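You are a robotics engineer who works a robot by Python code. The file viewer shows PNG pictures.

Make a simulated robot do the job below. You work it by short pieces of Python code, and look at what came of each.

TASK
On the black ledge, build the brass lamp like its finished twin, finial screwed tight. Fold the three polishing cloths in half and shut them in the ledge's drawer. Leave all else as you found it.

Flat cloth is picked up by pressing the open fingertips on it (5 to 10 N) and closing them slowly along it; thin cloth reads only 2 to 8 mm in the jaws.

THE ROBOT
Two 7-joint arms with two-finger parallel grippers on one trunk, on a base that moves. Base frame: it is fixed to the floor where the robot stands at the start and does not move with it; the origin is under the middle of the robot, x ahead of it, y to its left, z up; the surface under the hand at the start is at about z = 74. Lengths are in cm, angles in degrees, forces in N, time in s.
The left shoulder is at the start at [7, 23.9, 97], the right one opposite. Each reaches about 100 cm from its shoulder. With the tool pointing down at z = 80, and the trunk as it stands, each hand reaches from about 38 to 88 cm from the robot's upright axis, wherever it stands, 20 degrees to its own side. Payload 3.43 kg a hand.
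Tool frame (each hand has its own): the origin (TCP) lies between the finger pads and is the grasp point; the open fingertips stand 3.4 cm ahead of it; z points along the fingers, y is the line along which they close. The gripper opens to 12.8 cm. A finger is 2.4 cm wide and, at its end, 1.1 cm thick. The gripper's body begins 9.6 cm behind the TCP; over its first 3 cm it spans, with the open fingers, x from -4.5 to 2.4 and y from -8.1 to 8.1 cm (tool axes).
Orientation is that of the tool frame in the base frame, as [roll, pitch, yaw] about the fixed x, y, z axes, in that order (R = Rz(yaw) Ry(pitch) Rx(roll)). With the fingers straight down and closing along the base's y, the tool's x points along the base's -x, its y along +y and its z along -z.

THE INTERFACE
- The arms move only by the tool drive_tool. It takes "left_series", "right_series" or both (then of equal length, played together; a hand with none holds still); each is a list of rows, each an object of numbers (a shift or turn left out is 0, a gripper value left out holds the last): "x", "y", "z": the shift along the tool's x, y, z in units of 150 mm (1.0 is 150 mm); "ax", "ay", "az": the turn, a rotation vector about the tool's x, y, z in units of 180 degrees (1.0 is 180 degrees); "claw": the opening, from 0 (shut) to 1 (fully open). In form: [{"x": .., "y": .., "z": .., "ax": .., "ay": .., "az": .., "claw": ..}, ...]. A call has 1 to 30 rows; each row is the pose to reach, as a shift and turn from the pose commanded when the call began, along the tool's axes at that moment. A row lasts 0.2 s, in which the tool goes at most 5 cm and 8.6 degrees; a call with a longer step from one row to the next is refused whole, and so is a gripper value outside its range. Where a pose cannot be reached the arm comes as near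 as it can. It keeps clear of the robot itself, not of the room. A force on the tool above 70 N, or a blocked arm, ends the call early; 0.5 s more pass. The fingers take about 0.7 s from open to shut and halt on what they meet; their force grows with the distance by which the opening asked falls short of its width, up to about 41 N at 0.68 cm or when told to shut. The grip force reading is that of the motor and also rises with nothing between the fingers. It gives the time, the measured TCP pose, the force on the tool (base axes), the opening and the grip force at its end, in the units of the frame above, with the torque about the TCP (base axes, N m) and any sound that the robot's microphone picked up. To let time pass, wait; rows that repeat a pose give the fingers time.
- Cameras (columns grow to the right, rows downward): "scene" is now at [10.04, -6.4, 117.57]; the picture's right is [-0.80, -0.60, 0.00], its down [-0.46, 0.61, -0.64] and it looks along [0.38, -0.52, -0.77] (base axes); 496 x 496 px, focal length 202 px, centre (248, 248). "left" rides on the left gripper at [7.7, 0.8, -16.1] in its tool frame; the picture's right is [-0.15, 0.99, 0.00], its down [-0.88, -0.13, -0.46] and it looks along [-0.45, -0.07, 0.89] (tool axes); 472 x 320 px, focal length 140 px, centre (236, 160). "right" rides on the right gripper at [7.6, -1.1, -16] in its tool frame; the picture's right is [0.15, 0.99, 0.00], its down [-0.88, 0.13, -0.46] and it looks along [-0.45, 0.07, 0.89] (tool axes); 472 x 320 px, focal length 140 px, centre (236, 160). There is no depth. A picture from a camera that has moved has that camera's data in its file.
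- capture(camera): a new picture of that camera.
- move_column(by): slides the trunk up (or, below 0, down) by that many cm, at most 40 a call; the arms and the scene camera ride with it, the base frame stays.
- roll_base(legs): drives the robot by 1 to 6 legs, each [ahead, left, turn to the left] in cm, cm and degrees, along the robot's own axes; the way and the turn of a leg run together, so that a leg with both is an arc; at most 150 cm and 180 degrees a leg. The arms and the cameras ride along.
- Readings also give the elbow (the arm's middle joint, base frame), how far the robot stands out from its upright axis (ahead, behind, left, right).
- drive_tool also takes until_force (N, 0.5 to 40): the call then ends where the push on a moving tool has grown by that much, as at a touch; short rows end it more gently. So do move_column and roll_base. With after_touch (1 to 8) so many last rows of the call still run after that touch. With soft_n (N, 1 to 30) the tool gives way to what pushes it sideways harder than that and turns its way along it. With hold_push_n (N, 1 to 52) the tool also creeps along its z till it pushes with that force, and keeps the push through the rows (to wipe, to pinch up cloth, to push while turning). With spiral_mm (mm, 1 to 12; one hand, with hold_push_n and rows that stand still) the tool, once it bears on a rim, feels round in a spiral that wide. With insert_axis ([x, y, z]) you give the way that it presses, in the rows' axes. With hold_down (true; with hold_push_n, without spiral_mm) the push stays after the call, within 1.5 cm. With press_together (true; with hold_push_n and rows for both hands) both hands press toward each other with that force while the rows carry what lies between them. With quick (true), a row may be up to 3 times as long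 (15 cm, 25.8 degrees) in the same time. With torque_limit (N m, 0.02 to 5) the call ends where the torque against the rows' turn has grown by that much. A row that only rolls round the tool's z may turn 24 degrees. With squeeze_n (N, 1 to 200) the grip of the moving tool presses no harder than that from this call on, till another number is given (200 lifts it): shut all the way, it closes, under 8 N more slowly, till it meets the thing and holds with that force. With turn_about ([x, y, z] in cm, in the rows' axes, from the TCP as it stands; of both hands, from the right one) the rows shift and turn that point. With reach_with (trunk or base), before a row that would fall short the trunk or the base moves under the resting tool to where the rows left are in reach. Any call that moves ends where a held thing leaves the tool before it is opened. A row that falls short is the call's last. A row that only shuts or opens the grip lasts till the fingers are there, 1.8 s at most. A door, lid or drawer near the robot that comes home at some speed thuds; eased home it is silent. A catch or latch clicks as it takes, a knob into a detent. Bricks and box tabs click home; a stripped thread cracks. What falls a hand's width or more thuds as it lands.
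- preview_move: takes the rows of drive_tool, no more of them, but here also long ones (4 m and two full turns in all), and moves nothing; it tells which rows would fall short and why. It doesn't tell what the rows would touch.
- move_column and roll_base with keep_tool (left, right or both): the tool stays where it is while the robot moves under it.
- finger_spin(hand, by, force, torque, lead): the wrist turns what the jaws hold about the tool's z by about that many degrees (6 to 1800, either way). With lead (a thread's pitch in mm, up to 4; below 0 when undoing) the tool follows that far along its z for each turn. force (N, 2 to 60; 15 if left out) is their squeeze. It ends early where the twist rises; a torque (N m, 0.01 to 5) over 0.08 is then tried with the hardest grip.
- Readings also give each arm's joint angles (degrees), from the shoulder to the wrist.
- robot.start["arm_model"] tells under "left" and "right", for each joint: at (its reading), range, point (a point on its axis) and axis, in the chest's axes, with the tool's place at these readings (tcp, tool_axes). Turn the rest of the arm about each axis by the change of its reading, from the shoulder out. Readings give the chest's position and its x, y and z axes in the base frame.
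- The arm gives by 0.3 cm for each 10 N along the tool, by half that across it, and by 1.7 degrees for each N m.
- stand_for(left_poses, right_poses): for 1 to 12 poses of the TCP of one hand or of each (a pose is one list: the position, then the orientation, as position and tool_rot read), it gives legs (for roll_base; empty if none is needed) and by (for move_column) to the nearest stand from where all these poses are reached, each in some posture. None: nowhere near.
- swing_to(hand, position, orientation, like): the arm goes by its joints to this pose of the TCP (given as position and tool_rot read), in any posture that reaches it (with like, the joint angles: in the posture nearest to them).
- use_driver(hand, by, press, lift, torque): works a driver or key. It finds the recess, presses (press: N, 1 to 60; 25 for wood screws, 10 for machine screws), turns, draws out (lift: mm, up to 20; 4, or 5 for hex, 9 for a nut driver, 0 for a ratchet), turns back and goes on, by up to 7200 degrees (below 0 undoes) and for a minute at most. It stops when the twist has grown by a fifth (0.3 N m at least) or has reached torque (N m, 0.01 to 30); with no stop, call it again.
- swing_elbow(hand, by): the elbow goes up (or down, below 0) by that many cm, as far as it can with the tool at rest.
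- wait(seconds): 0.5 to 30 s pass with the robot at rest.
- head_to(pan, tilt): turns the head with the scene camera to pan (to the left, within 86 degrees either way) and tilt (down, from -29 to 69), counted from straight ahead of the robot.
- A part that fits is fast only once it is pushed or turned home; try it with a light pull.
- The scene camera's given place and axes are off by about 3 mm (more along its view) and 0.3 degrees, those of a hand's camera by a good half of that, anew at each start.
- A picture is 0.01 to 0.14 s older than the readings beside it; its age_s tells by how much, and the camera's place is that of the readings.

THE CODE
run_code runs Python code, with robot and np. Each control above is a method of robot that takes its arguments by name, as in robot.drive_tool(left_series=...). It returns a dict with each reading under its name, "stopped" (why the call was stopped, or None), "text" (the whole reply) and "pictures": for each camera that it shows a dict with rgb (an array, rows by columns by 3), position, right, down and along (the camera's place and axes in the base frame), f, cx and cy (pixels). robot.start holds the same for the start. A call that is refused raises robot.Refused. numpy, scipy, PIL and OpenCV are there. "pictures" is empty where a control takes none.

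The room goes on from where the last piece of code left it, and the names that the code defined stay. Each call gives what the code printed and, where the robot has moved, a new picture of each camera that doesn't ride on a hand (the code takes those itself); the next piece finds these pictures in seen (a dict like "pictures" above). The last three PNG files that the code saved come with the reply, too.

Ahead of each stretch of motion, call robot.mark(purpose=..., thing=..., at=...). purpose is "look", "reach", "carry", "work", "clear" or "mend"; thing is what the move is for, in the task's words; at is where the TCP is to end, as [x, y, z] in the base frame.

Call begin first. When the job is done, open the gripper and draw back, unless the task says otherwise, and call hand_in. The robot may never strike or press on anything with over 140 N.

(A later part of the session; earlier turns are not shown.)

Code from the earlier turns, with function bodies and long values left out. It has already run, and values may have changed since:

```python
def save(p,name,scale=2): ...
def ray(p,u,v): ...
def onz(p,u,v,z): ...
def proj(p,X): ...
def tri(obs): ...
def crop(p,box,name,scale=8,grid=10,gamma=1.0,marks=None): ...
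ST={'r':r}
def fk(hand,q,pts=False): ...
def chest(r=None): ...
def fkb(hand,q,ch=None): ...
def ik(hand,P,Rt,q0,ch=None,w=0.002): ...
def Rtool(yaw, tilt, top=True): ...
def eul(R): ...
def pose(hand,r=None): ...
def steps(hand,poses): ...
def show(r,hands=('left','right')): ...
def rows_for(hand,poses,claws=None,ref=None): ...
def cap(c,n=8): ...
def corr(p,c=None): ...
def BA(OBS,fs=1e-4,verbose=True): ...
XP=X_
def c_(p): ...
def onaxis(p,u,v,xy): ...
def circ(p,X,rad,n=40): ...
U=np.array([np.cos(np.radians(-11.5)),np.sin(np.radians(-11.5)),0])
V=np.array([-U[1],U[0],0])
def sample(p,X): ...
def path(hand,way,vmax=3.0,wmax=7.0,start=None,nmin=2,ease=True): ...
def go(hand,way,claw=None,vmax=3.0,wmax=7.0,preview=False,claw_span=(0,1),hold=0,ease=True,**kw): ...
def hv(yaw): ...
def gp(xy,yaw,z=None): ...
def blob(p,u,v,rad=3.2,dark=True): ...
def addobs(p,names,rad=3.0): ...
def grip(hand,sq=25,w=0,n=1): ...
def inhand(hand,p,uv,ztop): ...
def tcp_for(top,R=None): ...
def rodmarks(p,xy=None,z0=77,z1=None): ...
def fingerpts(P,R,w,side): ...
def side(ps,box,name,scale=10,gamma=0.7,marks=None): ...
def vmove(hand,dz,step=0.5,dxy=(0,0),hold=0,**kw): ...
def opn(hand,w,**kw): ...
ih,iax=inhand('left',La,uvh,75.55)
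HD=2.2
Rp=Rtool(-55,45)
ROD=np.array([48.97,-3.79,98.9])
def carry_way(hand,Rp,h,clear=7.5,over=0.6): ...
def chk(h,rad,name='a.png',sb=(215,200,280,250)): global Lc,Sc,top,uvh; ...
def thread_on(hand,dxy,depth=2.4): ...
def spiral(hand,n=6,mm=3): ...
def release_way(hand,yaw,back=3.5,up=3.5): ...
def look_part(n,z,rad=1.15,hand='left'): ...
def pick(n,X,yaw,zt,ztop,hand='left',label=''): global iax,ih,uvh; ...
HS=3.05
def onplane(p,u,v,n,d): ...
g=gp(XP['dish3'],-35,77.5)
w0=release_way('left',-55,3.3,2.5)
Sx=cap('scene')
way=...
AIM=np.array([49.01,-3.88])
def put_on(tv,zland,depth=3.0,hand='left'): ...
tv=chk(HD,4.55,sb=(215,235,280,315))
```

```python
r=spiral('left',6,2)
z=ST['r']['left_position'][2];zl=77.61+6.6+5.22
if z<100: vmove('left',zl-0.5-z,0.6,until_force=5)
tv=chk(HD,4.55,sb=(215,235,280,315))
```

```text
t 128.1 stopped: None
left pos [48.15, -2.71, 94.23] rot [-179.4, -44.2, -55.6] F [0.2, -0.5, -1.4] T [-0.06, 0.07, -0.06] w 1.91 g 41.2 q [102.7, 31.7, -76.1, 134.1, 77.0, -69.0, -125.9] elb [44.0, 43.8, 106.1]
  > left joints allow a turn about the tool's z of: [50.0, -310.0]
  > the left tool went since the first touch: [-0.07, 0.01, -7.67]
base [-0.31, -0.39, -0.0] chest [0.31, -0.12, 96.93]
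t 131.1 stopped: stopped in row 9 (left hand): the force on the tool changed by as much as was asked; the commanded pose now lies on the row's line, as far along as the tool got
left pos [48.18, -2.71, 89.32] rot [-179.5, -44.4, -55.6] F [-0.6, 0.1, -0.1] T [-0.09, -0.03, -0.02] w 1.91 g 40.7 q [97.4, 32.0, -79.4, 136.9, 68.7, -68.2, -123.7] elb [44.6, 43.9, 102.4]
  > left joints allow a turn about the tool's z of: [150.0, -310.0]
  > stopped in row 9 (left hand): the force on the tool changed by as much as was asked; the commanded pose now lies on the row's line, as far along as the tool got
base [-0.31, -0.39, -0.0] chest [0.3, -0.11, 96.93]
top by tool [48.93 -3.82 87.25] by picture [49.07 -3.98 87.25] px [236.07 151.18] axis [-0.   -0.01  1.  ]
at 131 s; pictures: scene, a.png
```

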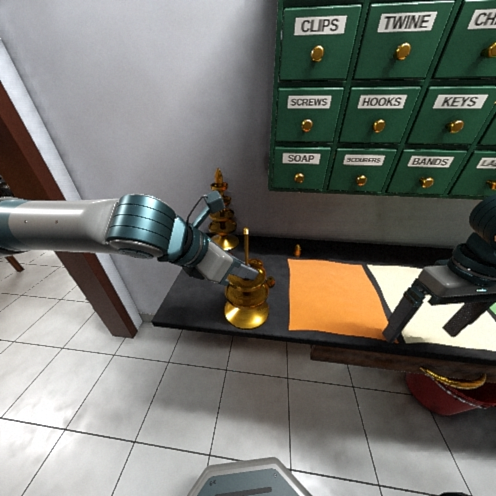

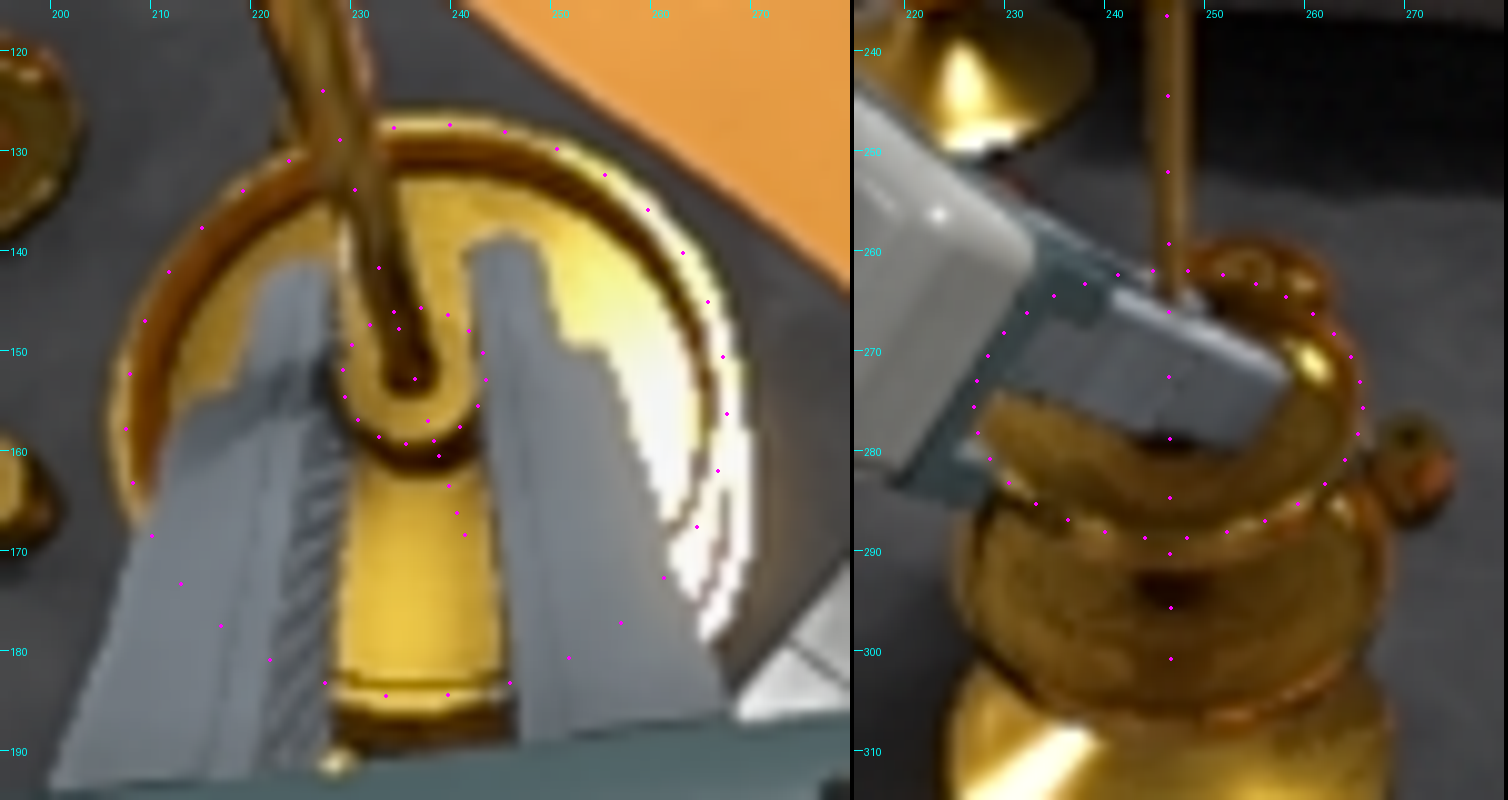

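```python
def boxpts(x,y,z,st=1.0):
    g=np.array(np.meshgrid(*[np.linspace(a,b,max(2,int((b-a)/st)+1)) for a,b in (x,y,z)])).reshape(3,-1).T;return g
def handpts(w=4.5):
    a=[boxpts((-4.5,2.4),(-8.1,8.1),(-14.5,-9.6)),boxpts((5.5,10.8),(-3.2,3.2),(-19.5,-15)),boxpts((-6,4),(-4,4),(-20,-14.5)),boxpts((-4.5,4.5),(-5,5),(-28,-20))]
    for s_ in (1,-1):
        a.append(boxpts((-1.2,1.2),(w/2,w/2+1.1),(0,3.5))*[1,s_,1]);a.append(boxpts((-1.3,1.3),(w/2,w/2+2),(-9.6,0))*[1,s_,1])
    return np.vstack(a)
def lampcyl(xy,n):
    c=[(xy,6.1,73.4,74.5),(xy,4,74.5,77),(xy,0.5,77,99)]
    for i,rad in enumerate([5.5,4.6,3.8,3.1][:n]): c.append((xy,rad,80+5.2*i,81.4+5.2*i));c.append((xy,1.3,77,82.2+5.2*i))
    return c
def clear(hand,poses,obs,w=4.5,q=None,arm=True):
    HP=handpts(w);res={}
    q=q or ST['r'][hand+'_joint angles'];emax=0;Q=[]
    for P,R in poses:
        W=P+HP@R.T;rad=np.zeros(len(W))
        if arm:
            q,e=ik(hand,P,R,q);emax=max(emax,e);o=fkb(hand,q)[2];Q.append(q)
            A=np.vstack([np.linspace(o[3],o[5],15),np.linspace(o[1],o[3],15)]);W=np.vstack([W,A]);rad=np.r_[rad,np.full(15,5.0),np.full(15,6.5)]
        for name,cyls in obs.items():
            if name=='cab':
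                d=np.linalg.norm(np.c_[np.clip(67.5-W@U,0,None),np.clip(W@V-2.4,0,None),np.clip(98.7-W[:,2],0,None)],axis=1)
            else:
                d=np.min([np.hypot(np.clip(np.hypot(*(W[:,:2]-xy).T)-r_,0,None),np.clip(np.maximum(z0-W[:,2],W[:,2]-z1),0,None)) for xy,r_,z0,z1 in cyls],0)
            res[name]=min(res.get(name,99),round(float((d-rad).min()),1))
    return res,round(emax,2),(np.round(Q[-1]) if arm else None)
TW=np.array([82.42,2.46])
obs=dict(lamp=lampcyl(ROD[:2],2),twin=lampcyl(TW,4)+[(TW,1.3,97,103)],cab=None)
for yaw in (-55,-62,-70,-80): print('B',yaw,clear('left',[gp(XP['B'],yaw,77.2)],obs))
for yaw in (-45,-55,-65): print('mid',yaw,clear('left',[gp(XP['mid'],yaw,77.5)],obs))
obs['lamp']=lampcyl(ROD[:2],3)
for yaw in (-60,-90,-100,-110,-120): print('A',yaw,clear('left',[gp(XP['A'],yaw,77.2)],obs))
for yaw in (-50,-60,-70,-80): print('small',yaw,clear('left',[gp(XP['small'],yaw,77.5)],obs))
for yaw in (-30,-45,-60,-75): print('fin',yaw,clear('left',[gp(XP['fin'],yaw,77.3)],obs))
for yaw in (0,20,40,60): print('A right',yaw,clear('right',[gp(XP['A'],yaw,77.2)],obs,q=[60,20,-40,100,-70,70,130]))
for yaw in (-10,10,30): print('fin right',yaw,clear('right',[gp(XP['fin'],yaw,77.3)],obs,q=[60,20,-40,100,-70,70,130]))
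```

```text
B -55 ({'lamp': 0.1, 'twin': 12.9, 'cab': 17.8}, np.float64(0.0), array([  84.,   38.,  -88.,  122.,   60.,  -53., -143.]))
B -62 ({'lamp': 1.4, 'twin': 12.9, 'cab': 17.8}, np.float64(0.0), array([  84.,   39.,  -88.,  119.,   69.,  -49., -156.]))
B -70 ({'lamp': 2.1, 'twin': 13.0, 'cab': 17.6}, np.float64(0.0), array([  88.,   40.,  -92.,  115.,   81.,  -43., -172.]))
B -80 ({'lamp': 2.0, 'twin': 12.0, 'cab': 17.0}, np.float64(3.42), array([ 118.,   28., -136.,  116.,   90.,   -6., -172.]))
mid -45 ({'lamp': 5.9, 'twin': 2.6, 'cab': 14.7}, np.float64(0.0), array([  85.,   35.,  -88.,  107.,   62.,  -51., -145.]))
mid -55 ({'lamp': 7.9, 'twin': 2.5, 'cab': 15.6}, np.float64(0.0), array([  83.,   36.,  -85.,  102.,   75.,  -49., -165.]))
mid -65 ({'lamp': 9.7, 'twin': 2.5, 'cab': 16.4}, np.float64(2.39), array([ 104.,   33., -115.,  102.,   90.,  -26., -172.]))
A -60 ({'lamp': -0.4, 'twin': 17.0, 'cab': 10.6}, np.float64(0.0), array([  85.,   23.,  -89.,  118.,   56.,  -56., -137.]))
A -90 ({'lamp': 0.0, 'twin': 11.7, 'cab': 8.0}, np.float64(4.07), array([ 112.,   17., -125.,  111.,   90.,  -11., -172.]))
A -100 ({'lamp': 0.0, 'twin': 9.6, 'cab': 7.1}, np.float64(0.0), array([ 121.,    5., -144.,   96.,   25.,   29., -107.]))
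A -110 ({'lamp': 0.0, 'twin': 7.9, 'cab': 6.1}, np.float64(0.0), array([ 118.,    4., -143.,   89.,   17.,   40., -107.]))
A -120 ({'lamp': 0.3, 'twin': 6.1, 'cab': 5.0}, np.float64(0.0), array([ 115.,    3., -141.,   81.,   11.,   51., -108.]))
small -50 ({'lamp': 0.0, 'twin': 9.3, 'cab': 7.6}, np.float64(0.0), array([  85.,   25.,  -88.,  107.,   58.,  -54., -139.]))
small -60 ({'lamp': 0.0, 'twin': 7.6, 'cab': 7.8}, np.float64(0.0), array([  85.,   26.,  -87.,  103.,   70.,  -49., -157.]))
small -70 ({'lamp': 1.6, 'twin': 6.1, 'cab': 8.0}, np.float64(0.74), array([  99.,   25., -108.,  100.,   90.,  -30., -172.]))
small -80 ({'lamp': 3.6, 'twin': 4.4, 'cab': 8.2}, np.float64(4.82), array([ 107.,   22., -120.,  103.,   90.,  -19., -172.]))
fin -30 ({'lamp': -2.3, 'twin': 15.6, 'cab': 0.0}, np.float64(0.0), array([  87.,   -4.,  -91.,   81.,   48.,  -65., -116.]))
fin -45 ({'lamp': -0.7, 'twin': 12.9, 'cab': 0.0}, np.float64(0.0), array([  87.,    1.,  -90.,   81.,   57.,  -54., -135.]))
fin -60 ({'lamp': 2.2, 'twin': 9.8, 'cab': 0.0}, np.float64(0.0), array([  84.,    3.,  -86.,   76.,   71.,  -49., -162.]))
fin -75 ({'lamp': 3.1, 'twin': 7.4, 'cab': 0.0}, np.float64(3.9), array([  96.,    4., -105.,   78.,   90.,  -31., -172.]))
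A right 0 ({'lamp': 0.0, 'twin': 19.7, 'cab': 11.1}, np.float64(0.0), array([  80.,   34.,  -84.,  138., -141.,  104.,   95.]))
A right 20 ({'lamp': 0.0, 'twin': 20.7, 'cab': 11.7}, np.float64(0.0), array([  71.,   43.,  -73.,  139., -139.,   87.,   69.]))
A right 40 ({'lamp': 1.7, 'twin': 20.6, 'cab': 9.9}, np.float64(0.0), array([  65.,   50.,  -65.,  135., -126.,   70.,   41.]))
A right 60 ({'lamp': 1.9, 'twin': 19.7, 'cab': 8.1}, np.float64(0.0), array([  59.,   52.,  -55.,  126., -105.,   64.,    7.]))
fin right -10 ({'lamp': 7.7, 'twin': 18.7, 'cab': 0.0}, np.float64(0.0), array([  77.,   44.,  -78.,  116., -141.,   88.,   78.]))
fin right 10 ({'lamp': 11.3, 'twin': 18.9, 'cab': 0.0}, np.float64(0.0), array([  71.,   51.,  -69.,  115., -134.,   72.,   54.]))
fin right 30 ({'lamp': 15.4, 'twin': 19.3, 'cab': 0.0}, np.float64(0.0), array([  66.,   54.,  -62.,  110., -117.,   60.,   24.]))
at 131 s; pictures: none, as the robot has not moved
```

```python
c0,C0=chest()
for dz in (0,10,20):
  ch=(c0+[0,0,dz],C0)
  for hand,q0 in (('left',[100,30,-80,120,80,-100,-60]),('right',[100,30,-80,120,-80,100,-90])):
    for P_ in ([49,-3.85,104],[49,-3.85,96],[57.2,-11.8,77.3],[66.5,-8,77.5]):
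        yaw=-45 if hand=='left' else 200
        q,e=ik(hand,P_,Rtool(yaw,0),q0,ch);print(dz,hand,P_,q.round(0),round(e,2),fkb(hand,q,ch)[2][3].round(0))
```

```text
0 left [49, -3.85, 104] [ 109.    7.  -66.   90.  111. -115. -133.] 0.0 [ 47.  26. 112.]
0 left [49, -3.85, 96] [ 100.    8.  -66.   99.  105. -113. -129.] 0.0 [ 49.  27. 106.]
0 left [57.2, -11.8, 77.3] [  89.    0.  -83.   83.   88.  -97. -142.] 0.0 [50. 21. 97.]
0 left [66.5, -8, 77.5] [  90.    1.  -83.   67.   87.  -97. -159.] 0.0 [50. 21. 97.]
0 right [49, -3.85, 104] [ 111.   18.  -69.   98.  -64.  113. -111.] 0.0 [ 45. -34. 113.]
0 right [49, -3.85, 96] [ 105.   20.  -73.  106.  -69.  107. -109.] 0.0 [ 46. -36. 109.]
0 right [57.2, -11.8, 77.3] [  91.   31.  -85.  106.  -88.   95. -125.] 0.0 [ 45. -43.  98.]
0 right [66.5, -8, 77.5] [  92.   21.  -86.   83.  -89.   94. -138.] 0.0 [ 48. -36.  98.]
10 left [49, -3.85, 104] [  99.    9.  -68.  100.  104. -111. -129.] 0.0 [ 49.  27. 115.]
10 left [49, -3.85, 96] [  94.   11.  -74.  106.   98. -105. -128.] 0.0 [ 50.  29. 111.]
10 left [57.2, -11.8, 77.3] [  83.    1.  -90.   83.   83.  -89. -143.] 0.0 [ 49.  21. 102.]
10 left [66.5, -8, 77.5] [  83.    1.  -88.   66.   83.  -89. -160.] 0.0 [ 50.  21. 102.]
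10 right [49, -3.85, 104] [ 104.   21.  -74.  108.  -71.  105. -109.] 0.0 [ 47. -36. 118.]
10 right [49, -3.85, 96] [  98.   22.  -79.  113.  -78.  100. -107.] 0.0 [ 47. -37. 113.]
10 right [57.2, -11.8, 77.3] [  84.   31.  -91.  105.  -96.   87. -126.] 0.0 [ 45. -43. 103.]
10 right [66.5, -8, 77.5] [  85.   21.  -91.   83.  -94.   86. -138.] 0.0 [ 48. -36. 103.]
20 left [49, -3.85, 104] [  92.   11.  -76.  106.   97. -103. -128.] 0.0 [ 50.  29. 120.]
20 left [49, -3.85, 96] [  88.   12.  -83.  109.   90.  -97. -129.] 0.0 [ 50.  30. 116.]
20 left [57.2, -11.8, 77.3] [  76.   -0.  -96.   78.   78.  -82. -145.] 0.0 [ 48.  20. 106.]
20 left [66.5, -8, 77.5] [  76.   -1.  -93.   61.   79.  -81. -162.] 0.0 [ 48.  20. 107.]
20 right [49, -3.85, 104] [  96.   22.  -80.  114.  -80.   99. -107.] 0.0 [ 48. -37. 122.]
20 right [49, -3.85, 96] [  90.   23.  -86.  116.  -88.   94. -107.] 0.0 [ 48. -38. 117.]
20 right [57.2, -11.8, 77.3] [  77.   30.  -97.  101. -104.   79. -127.] 0.0 [ 45. -42. 108.]
20 right [66.5, -8, 77.5] [  78.   19.  -96.   78.  -99.   79. -139.] 0.0 [ 48. -35. 108.]
at 131 s; pictures: none, as the robot has not moved
```

```python
obs['lamp']=lampcyl(ROD[:2],2)
g=gp(XP['B'],-63,77.2)
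w0=release_way('left',-55,3.2,3.5)
pre=(g[0]+[0,0,4.3]-1.0*hv(-63),g[1])
way=[w0,(np.array([50,6,92]),Rtool(-58,45)),(np.array([57,5.5,87]),Rtool(-63,45)),pre]
print(clear('left',path('left',way,2.6)[0][3:],obs))
go('left',way,preview=True,vmax=2.6)
```

```text
({'lamp': 1.8, 'twin': 13.8, 'cab': 18.5}, np.float64(0.0), array([  85.,   41.,  -82.,  120.,   75.,  -53., -160.]))
13 [2.95 1.4 ] every row is in reach
at 131 s; pictures: scene
```

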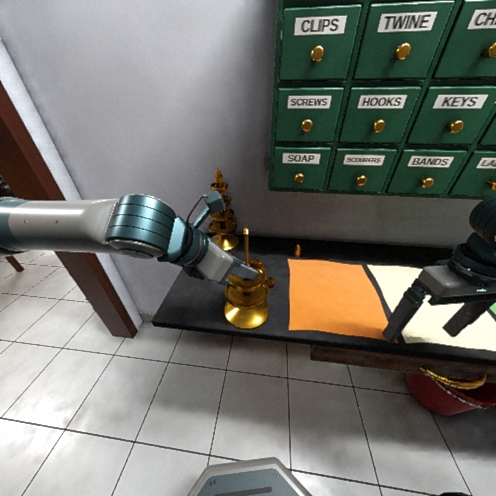

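```python
robot.mark(purpose="clear",thing="second-largest dish",at=w0[0].tolist())
opn('left',3.8)
robot.mark(purpose="reach",thing="third spacer of the lamp",at=g[0].tolist())
go('left',way,vmax=2.6,claw=4.5,claw_span=(0.4,0.9))
X=look_part('B',76.35)
Sx=cap('scene');crop(Sx,(170,200,300,335),'b.png',7,gamma=0.7)
```

```text
t 131.7 stopped: None
left pos [48.19, -2.69, 89.34] rot [-179.6, -44.4, -55.6] F [0.3, -0.1, -0.3] T [0.0, 0.01, -0.05] w 3.8 g 0.1 q [97.4, 32.0, -79.4, 136.9, 68.8, -68.2, -123.8] elb [44.6, 43.9, 102.5]
  > left joints allow a turn about the tool's z of: [150.0, -310.0]
base [-0.31, -0.39, -0.0] chest [0.3, -0.11, 96.93]
t 134.9 stopped: None
left pos [58.63, 2.35, 81.5] rot [-179.7, -44.8, -63.1] F [-0.2, 0.2, 0.2] T [0.04, 0.0, 0.0] w 4.49 g 0.0 q [85.6, 40.9, -81.8, 120.7, 74.9, -53.6, -159.3] elb [41.4, 49.5, 94.8]
  > left joints allow a turn about the tool's z of: [10.0, -360.0]
base [-0.31, -0.39, -0.0] chest [0.31, -0.08, 96.94]
B [237.78 151.84] [59.78  0.06 76.35] [59.81  0.06 76.32]
at 135 s; pictures: scene, a.png, b.png
```

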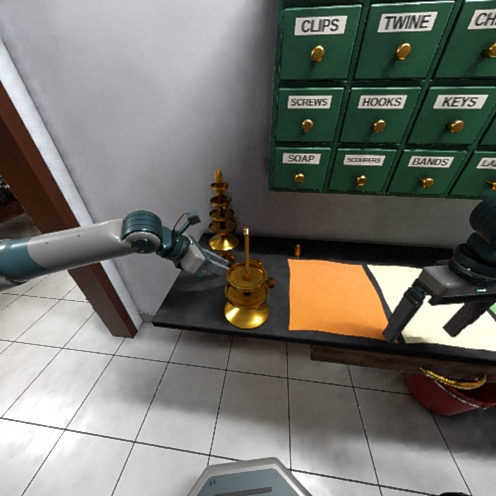

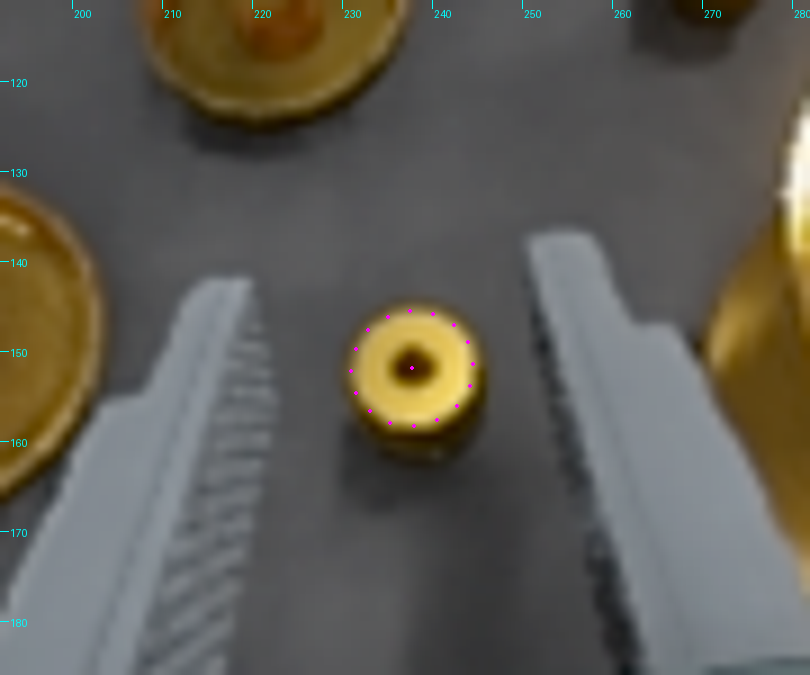

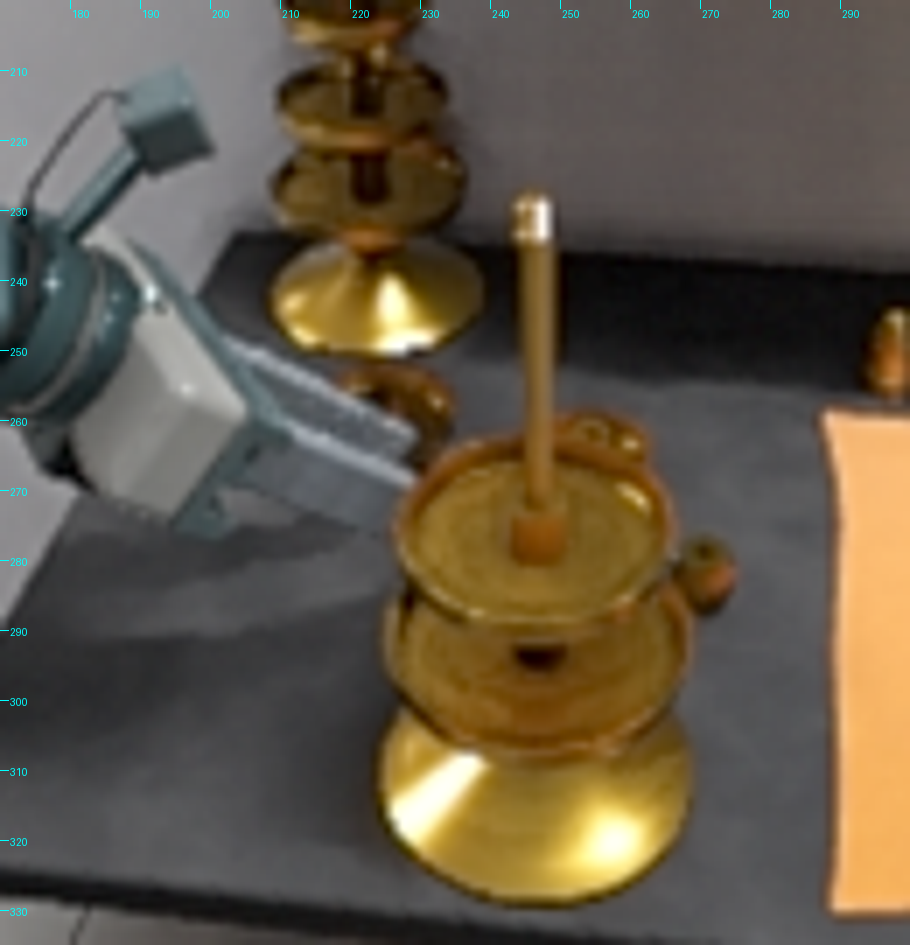

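```python
if pick('B',X,-63,77.2,76.35):
    robot.mark(purpose="carry",thing="third spacer onto the lamp's rod",at=gp(ROD,-55,91.2)[0].tolist())
    P,R=pose('left');zt=ROD[2]+HS;Rm=Rtool(-59,45)
    way=[(P+[0,0.05,1.5],R),(P+[-0.3,1,11],R),(np.array([56.5,0,zt-1.5])-Rm@ih,Rm),(np.array([52,-2.3,zt+1.6])-Rp@ih,Rp),(np.r_[48.96,-3.85,zt+0.8]-Rp@ih,Rp)]
    print(clear('left',path('left',way,2.2)[0][:-3],obs,w=2.6))
    go('left',way,vmax=2.2)
    tv=chk(HS,1.15)
```

```text
t 137.2 stopped: None
left pos [59.09, 1.38, 77.22] rot [179.8, -45.1, -62.8] F [-0.2, -0.5, -0.5] T [-0.03, -0.06, 0.03] w 4.49 g 0.0 q [81.2, 39.6, -83.5, 119.4, 69.7, -51.0, -158.9] elb [41.7, 48.8, 92.0]
  > left joints allow a turn about the tool's z of: [120.0, -360.0]
base [-0.31, -0.39, -0.0] chest [0.32, -0.09, 96.94]
t 138.0 stopped: None
left pos [59.08, 1.39, 77.21] rot [179.8, -45.0, -62.8] F [-0.1, -1.0, -0.6] T [-0.06, -0.03, -0.03] w 2.52 g 40.9 q [81.2, 39.6, -83.5, 119.4, 69.8, -51.0, -159.0] elb [41.7, 48.8, 92.0]
  > left joints allow a turn about the tool's z of: [120.0, -360.0]
base [-0.31, -0.39, -0.0] chest [0.31, -0.1, 96.94]
[235.21 148.36]
[ 0.44 -0.03  1.66] [ 0.71  0.   -0.71]
({'lamp': 1.5, 'twin': 13.9, 'cab': 12.8}, np.float64(0.0), array([ 110.,   34.,  -72.,  121.,   92.,  -69., -140.]))
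t 142.2 stopped: None
left pos [48.05, -2.63, 103.61] rot [180.0, -44.9, -55.0] F [0.3, 0.1, -1.6] T [-0.07, 0.01, -0.06] w 2.52 g 41.1 q [112.3, 31.6, -72.0, 126.6, 90.3, -69.8, -130.8] elb [41.9, 43.8, 112.4]
  > left joints allow a turn about the tool's z of: [40.0, -300.0]
base [-0.31, -0.39, -0.0] chest [0.3, -0.11, 96.95]
top by tool [ 48.93  -3.83 102.75] by picture [ 48.88  -3.81 102.75] px [235.09 148.63] axis [-0. -0.  1.]
at 142 s; pictures: scene, a.png
```

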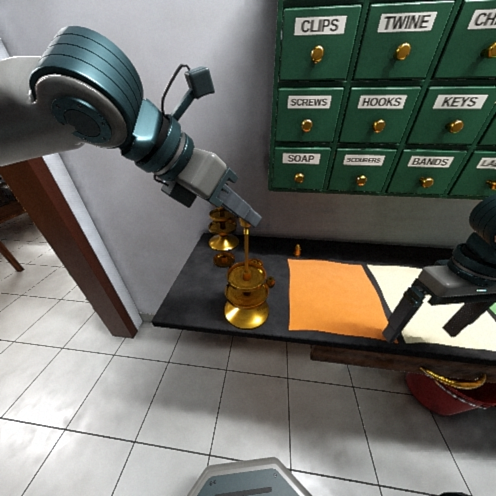

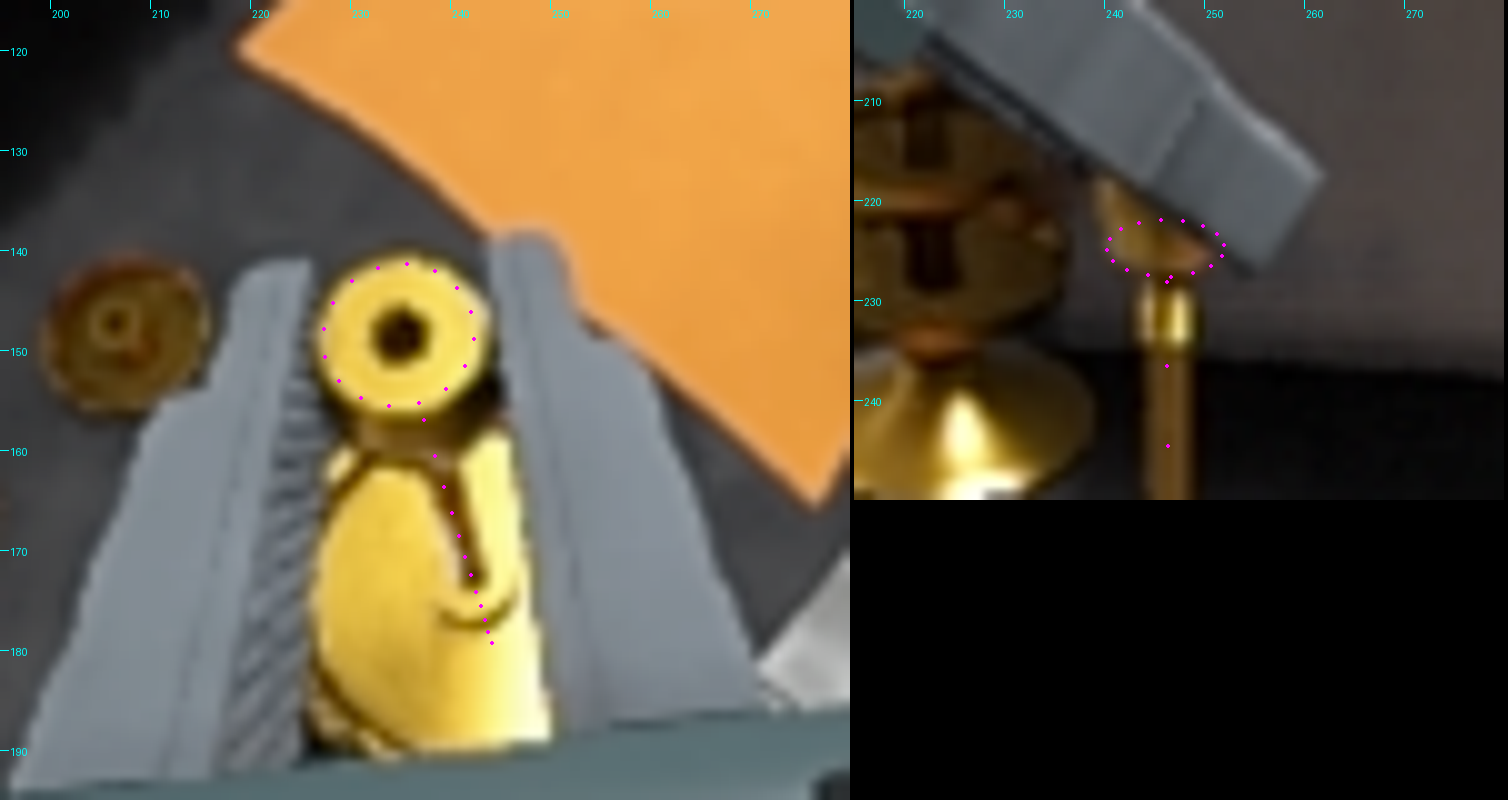

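```python
AIM=np.array([48.96,-3.87])
def put_on(tv,zland,depth=3.0,hand='left',aim=None):
    z0=ST['r'][hand+'_position'][2]
    r=thread_on(hand,(AIM if aim is None else aim)-tv[:2],depth=depth)
    if r['stopped'] and r[hand+'_position'][2]>zland+0.4: r=spiral(hand,6,3 if r[hand+'_position'][2]>z0-1.4 else 2)
    z=ST['r'][hand+'_position'][2]
    if z<z0-2.6 and z>zland+0.3:
        r=vmove(hand,zland-0.5-z,0.6,until_force=5)
    print('landed',ST['r'][hand+'_position'][2],'expected',zland)
put_on(tv,77.21+8.82+5.15)
tv=chk(HS,1.15,sb=(215,230,280,310))
```

```text
t 144.7 stopped: None
left pos [48.16, -2.69, 100.57] rot [180.0, -44.9, -55.0] F [-0.3, -0.3, -1.1] T [0.04, -0.03, 0.06] w 2.52 g 40.5 q [109.5, 31.9, -73.6, 129.4, 86.1, -68.8, -128.8] elb [42.5, 43.9, 110.5]
  > left joints allow a turn about the tool's z of: [40.0, -300.0]
base [-0.31, -0.39, -0.0] chest [0.3, -0.11, 96.94]
t 149.4 stopped: stopped in row 17 (left hand): the force on the tool changed by as much as was asked; the commanded pose now lies on the row's line, as far along as the tool got
left pos [48.12, -2.69, 91.22] rot [-180.0, -45.0, -55.1] F [0.3, -0.2, 1.0] T [-0.03, 0.02, -0.05] w 2.52 g 41.8 q [100.9, 32.5, -80.1, 136.3, 71.3, -66.3, -123.2] elb [44.1, 44.3, 104.7]
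  > left joints allow a turn about the tool's z of: [50.0, -310.0]
  > stopped in row 17 (left hand): the force on the tool changed by as much as was asked; the commanded pose now lies on the row's line, as far along as the tool got
base [-0.31, -0.39, -0.0] chest [0.3, -0.12, 96.92]
landed 91.22 expected 91.18
top by tool [49.   -3.89 90.36] by picture [49.21 -4.   90.36] px [233.96 147.28] axis [-0. -0.  1.]
at 149 s; pictures: scene, a.png
```

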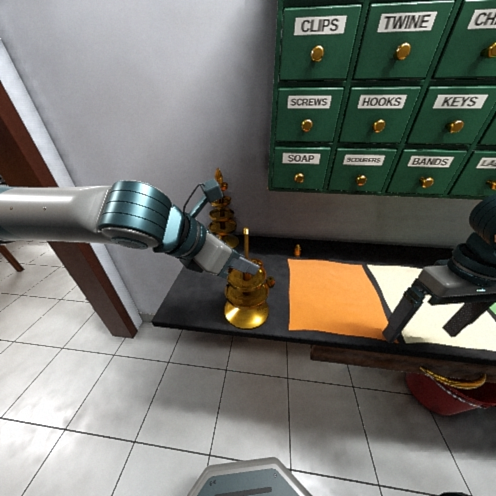

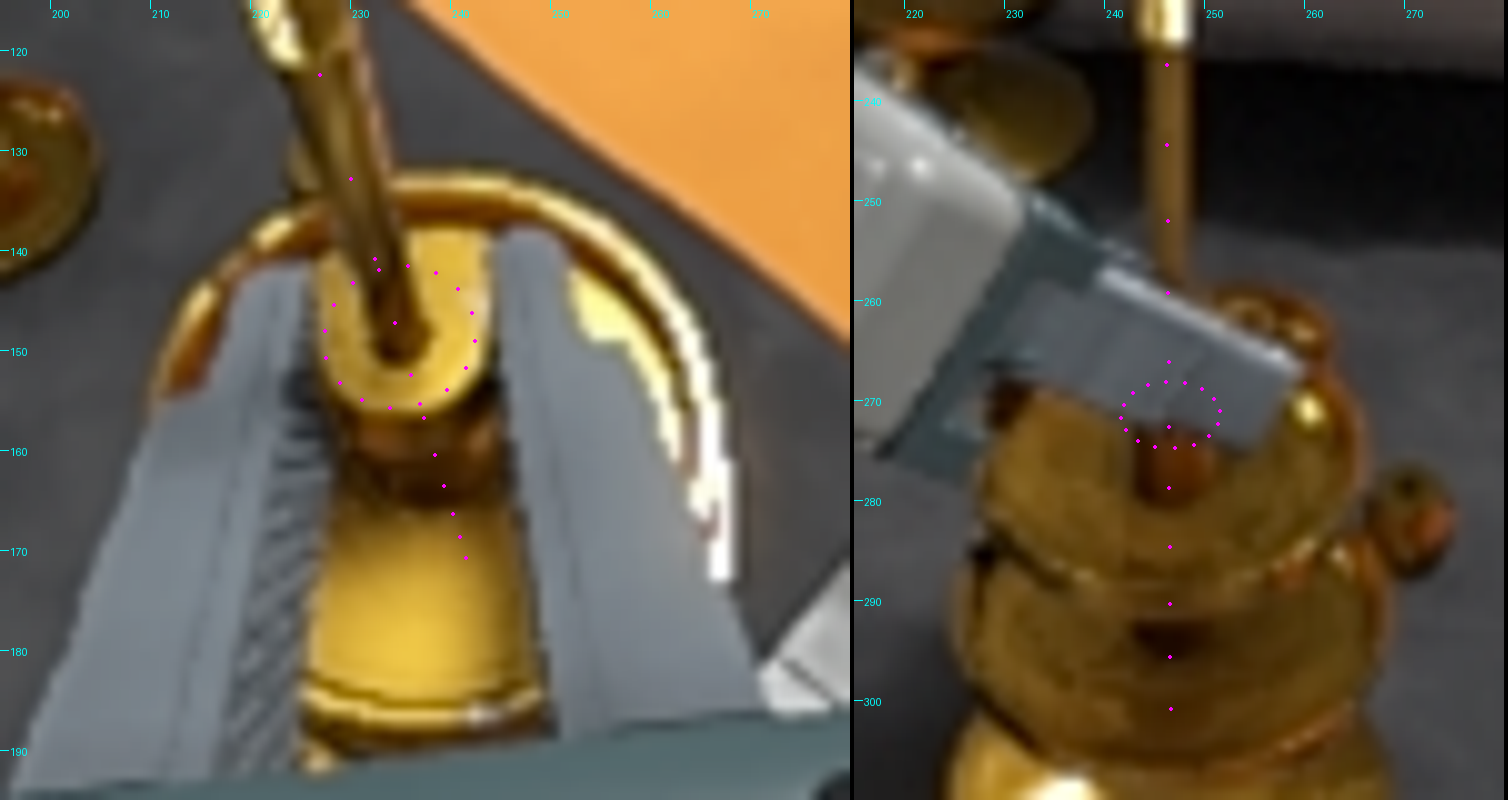

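```python
g=gp(XP['mid'],-45,77.5)
w0=release_way('left',-55,3.3,2.5)
pre=(g[0]+[0,0,4.0]-1.0*hv(-45),g[1])
way=[w0,(np.array([52,6,93]),Rtool(-52,45)),(np.array([62,6.5,87]),Rtool(-46,45)),pre]
print(clear('left',path('left',way,2.6)[0][3:],obs))
robot.mark(purpose="clear",thing="third spacer",at=w0[0].tolist())
opn('left',4.2)
robot.mark(purpose="reach",thing="third dish of the lamp",at=g[0].tolist())
go('left',way,vmax=2.6,claw=3.3,claw_span=(0.4,0.9))
X=look_part('mid',75.55,1.05)
```

```text
({'lamp': 2.5, 'twin': 3.7, 'cab': 15.2}, np.float64(0.0), array([  88.,   36.,  -86.,  108.,   66.,  -54., -146.]))
t 150.0 stopped: None
left pos [48.12, -2.76, 91.22] rot [180.0, -44.9, -55.0] F [0.1, -0.1, -0.2] T [-0.04, 0.0, -0.01] w 4.23 g 0.0 q [101.0, 32.3, -80.1, 136.2, 71.3, -66.4, -123.1] elb [44.1, 44.1, 104.7]
  > left joints allow a turn about the tool's z of: [50.0, -310.0]
base [-0.31, -0.39, -0.0] chest [0.3, -0.11, 96.93]
t 153.7 stopped: None
left pos [68.73, 4.05, 81.5] rot [179.7, -45.3, -44.7] F [0.1, 0.2, -0.5] T [-0.08, -0.03, -0.05] w 3.33 g 0.0 q [88.3, 36.9, -85.5, 109.2, 66.1, -54.1, -145.5] elb [43.2, 47.0, 96.1]
  > left joints allow a turn about the tool's z of: [30.0, -360.0]
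base [-0.31, -0.39, -0.0] chest [0.33, -0.09, 96.85]
mid [238.1  155.04] [70.37  2.39 75.55] [70.45  2.29 75.42]
at 154 s; pictures: scene, a.png
```

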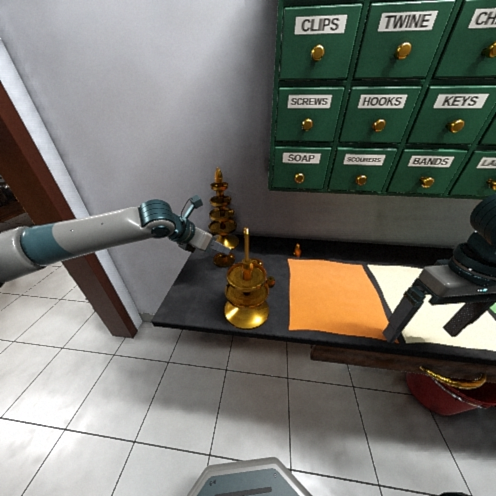

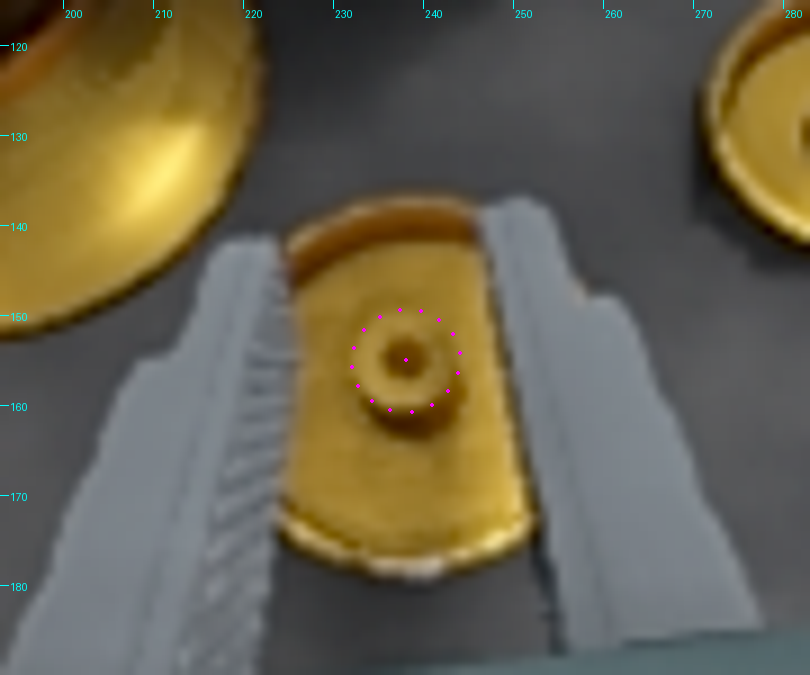

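```python
if pick('mid',X,-45,77.5,75.55):
    zpick=ST['r']['left_position'][2]
    robot.mark(purpose="carry",thing="third dish onto the lamp's rod",at=gp(ROD,-55,94.5)[0].tolist())
    P,R=pose('left');zt=ROD[2]+HD;Rm=Rtool(-52,45)
    way=[(P+[-0.2,0.1,1.5],R),(P+[-5,0.5,11],Rtool(-47,45)),(np.array([57,0,zt])-Rm@ih,Rm),(np.array([52,-2.3,zt+1.6])-Rp@ih,Rp),(np.r_[48.98,-3.87,zt+0.6]-Rp@ih,Rp)]
    print(clear('left',path('left',way,2.2)[0][:-3],obs,w=2.0))
    go('left',way,vmax=2.2)
    tv=chk(HD,3.8)
```

```text
t 155.9 stopped: None
left pos [69.3, 3.47, 77.56] rot [-179.6, -44.9, -45.2] F [-0.4, -0.2, 0.0] T [0.02, -0.05, 0.06] w 3.33 g 0.0 q [85.0, 35.6, -86.9, 107.7, 61.9, -52.3, -145.0] elb [43.6, 46.3, 93.9]
  > left joints allow a turn about the tool's z of: [100.0, -360.0]
base [-0.31, -0.39, -0.0] chest [0.33, -0.1, 96.85]
t 156.7 stopped: None
left pos [69.31, 3.48, 77.53] rot [-179.7, -44.9, -45.1] F [0.2, -0.4, 0.0] T [-0.03, -0.02, 0.05] w 1.88 g 41.4 q [85.0, 35.7, -86.9, 107.7, 61.9, -52.3, -145.0] elb [43.6, 46.3, 93.9]
  > left joints allow a turn about the tool's z of: [100.0, -360.0]
base [-0.31, -0.39, -0.0] chest [0.34, -0.1, 96.85]
[236.39 151.67]
[-0.41  0.02  2.39] [ 0.71 -0.   -0.71]
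({'lamp': 2.9, 'twin': 3.9, 'cab': 11.9}, np.float64(0.0), array([ 111.,   34.,  -73.,  120.,   92.,  -69., -139.]))
t 161.3 stopped: None
left pos [48.2, -2.63, 103.68] rot [-179.9, -45.0, -55.4] F [0.1, -0.1, -1.3] T [0.03, 0.05, 0.0] w 1.88 g 41.0 q [112.7, 31.9, -72.7, 126.4, 90.6, -68.9, -131.5] elb [41.7, 43.9, 112.6]
  > left joints allow a turn about the tool's z of: [40.0, -300.0]
base [-0.31, -0.39, -0.0] chest [0.3, -0.12, 96.96]
top by tool [ 48.99  -3.79 101.7 ] by picture [ 49.    -3.82 101.7 ] px [236.08 151.62] axis [0. 0. 1.]
at 161 s; pictures: scene, a.png
```

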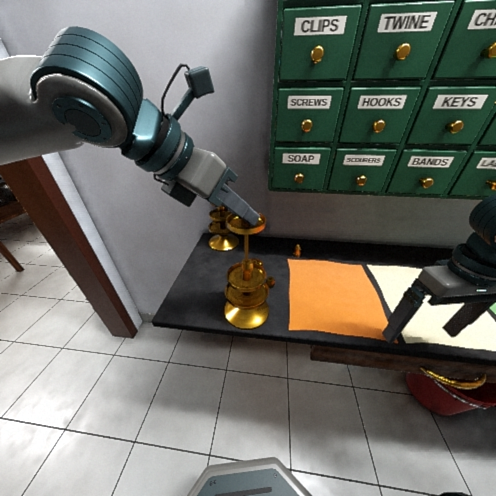

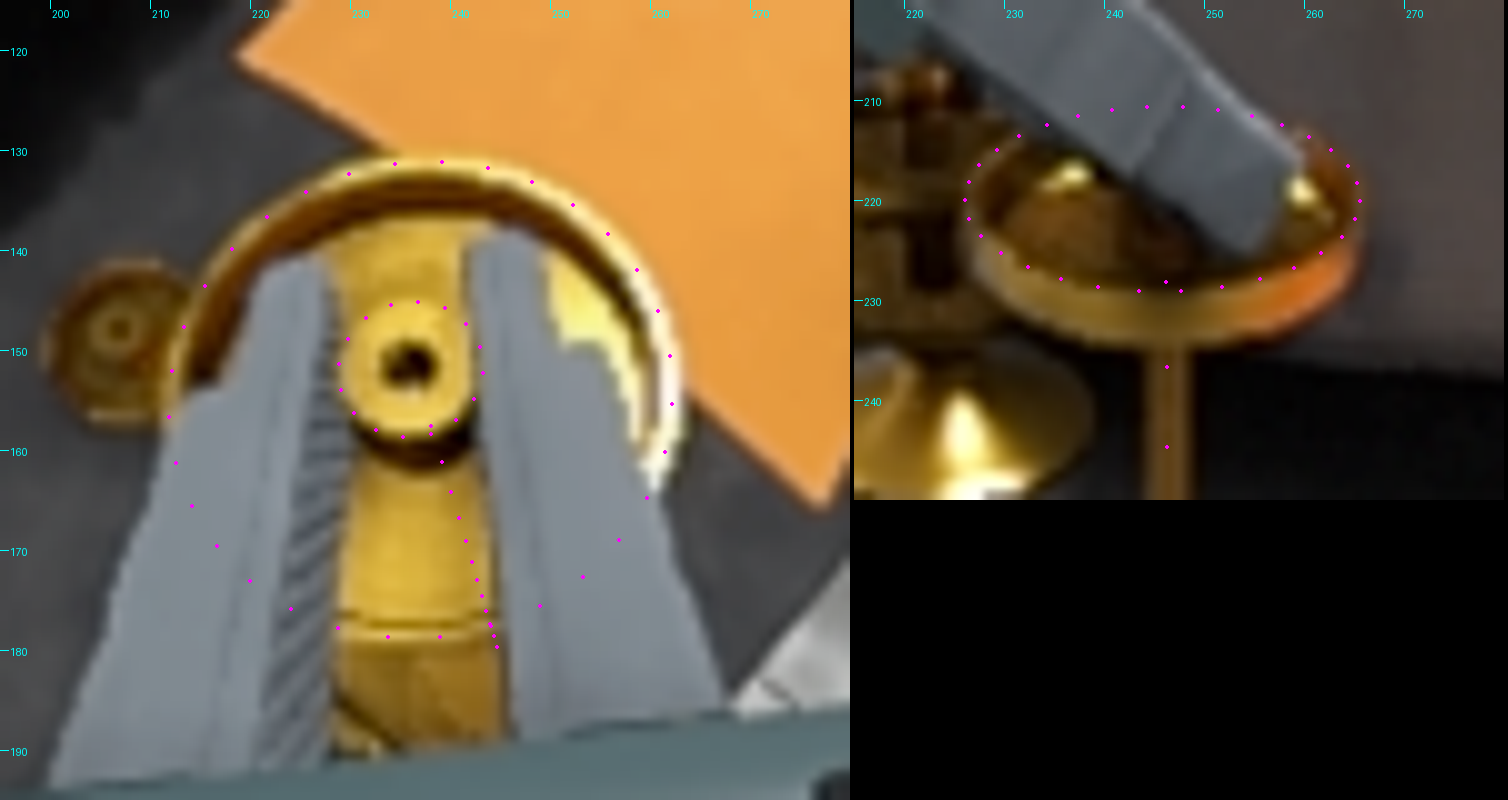

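```python
put_on(tv,zpick+6.6+10.33,aim=np.array([49.0,-3.89]))
tv=chk(HD,3.8,sb=(215,220,280,300))
```

```text
t 163.5 stopped: stopped in row 9 (left hand): the force on the tool changed by as much as was asked; the commanded pose now lies on the row's line, as far along as the tool got
left pos [48.18, -2.67, 101.95] rot [180.0, -45.0, -55.4] F [-0.9, -0.6, 0.9] T [0.07, 0.06, 0.02] w 1.88 g 40.4 q [111.1, 32.1, -73.5, 128.1, 88.2, -68.4, -130.3] elb [42.1, 44.0, 111.5]
  > left joints allow a turn about the tool's z of: [40.0, -300.0]
  > stopped in row 9 (left hand): the force on the tool changed by as much as was asked; the commanded pose now lies on the row's line, as far along as the tool got
base [-0.31, -0.39, -0.0] chest [0.28, -0.12, 96.95]
t 172.8 stopped: None
left pos [48.12, -2.63, 94.54] rot [-179.4, -45.1, -55.4] F [-0.5, -0.7, 5.8] T [-0.02, 0.03, 0.01] w 1.88 g 40.4 q [104.2, 32.4, -77.8, 134.5, 76.3, -67.0, -124.8] elb [43.5, 44.2, 107.0]
  > left joints allow a turn about the tool's z of: [50.0, -310.0]
  > the left tool went since the first touch: [-0.06, 0.03, -7.4]
base [-0.31, -0.39, -0.0] chest [0.26, -0.11, 96.98]
landed 94.54 expected 94.46
top by tool [48.92 -3.78 92.56] by picture [49.03 -3.89 92.56] px [235.92 151.05] axis [-0.01  0.    1.  ]
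at 173 s; pictures: scene, a.png
```

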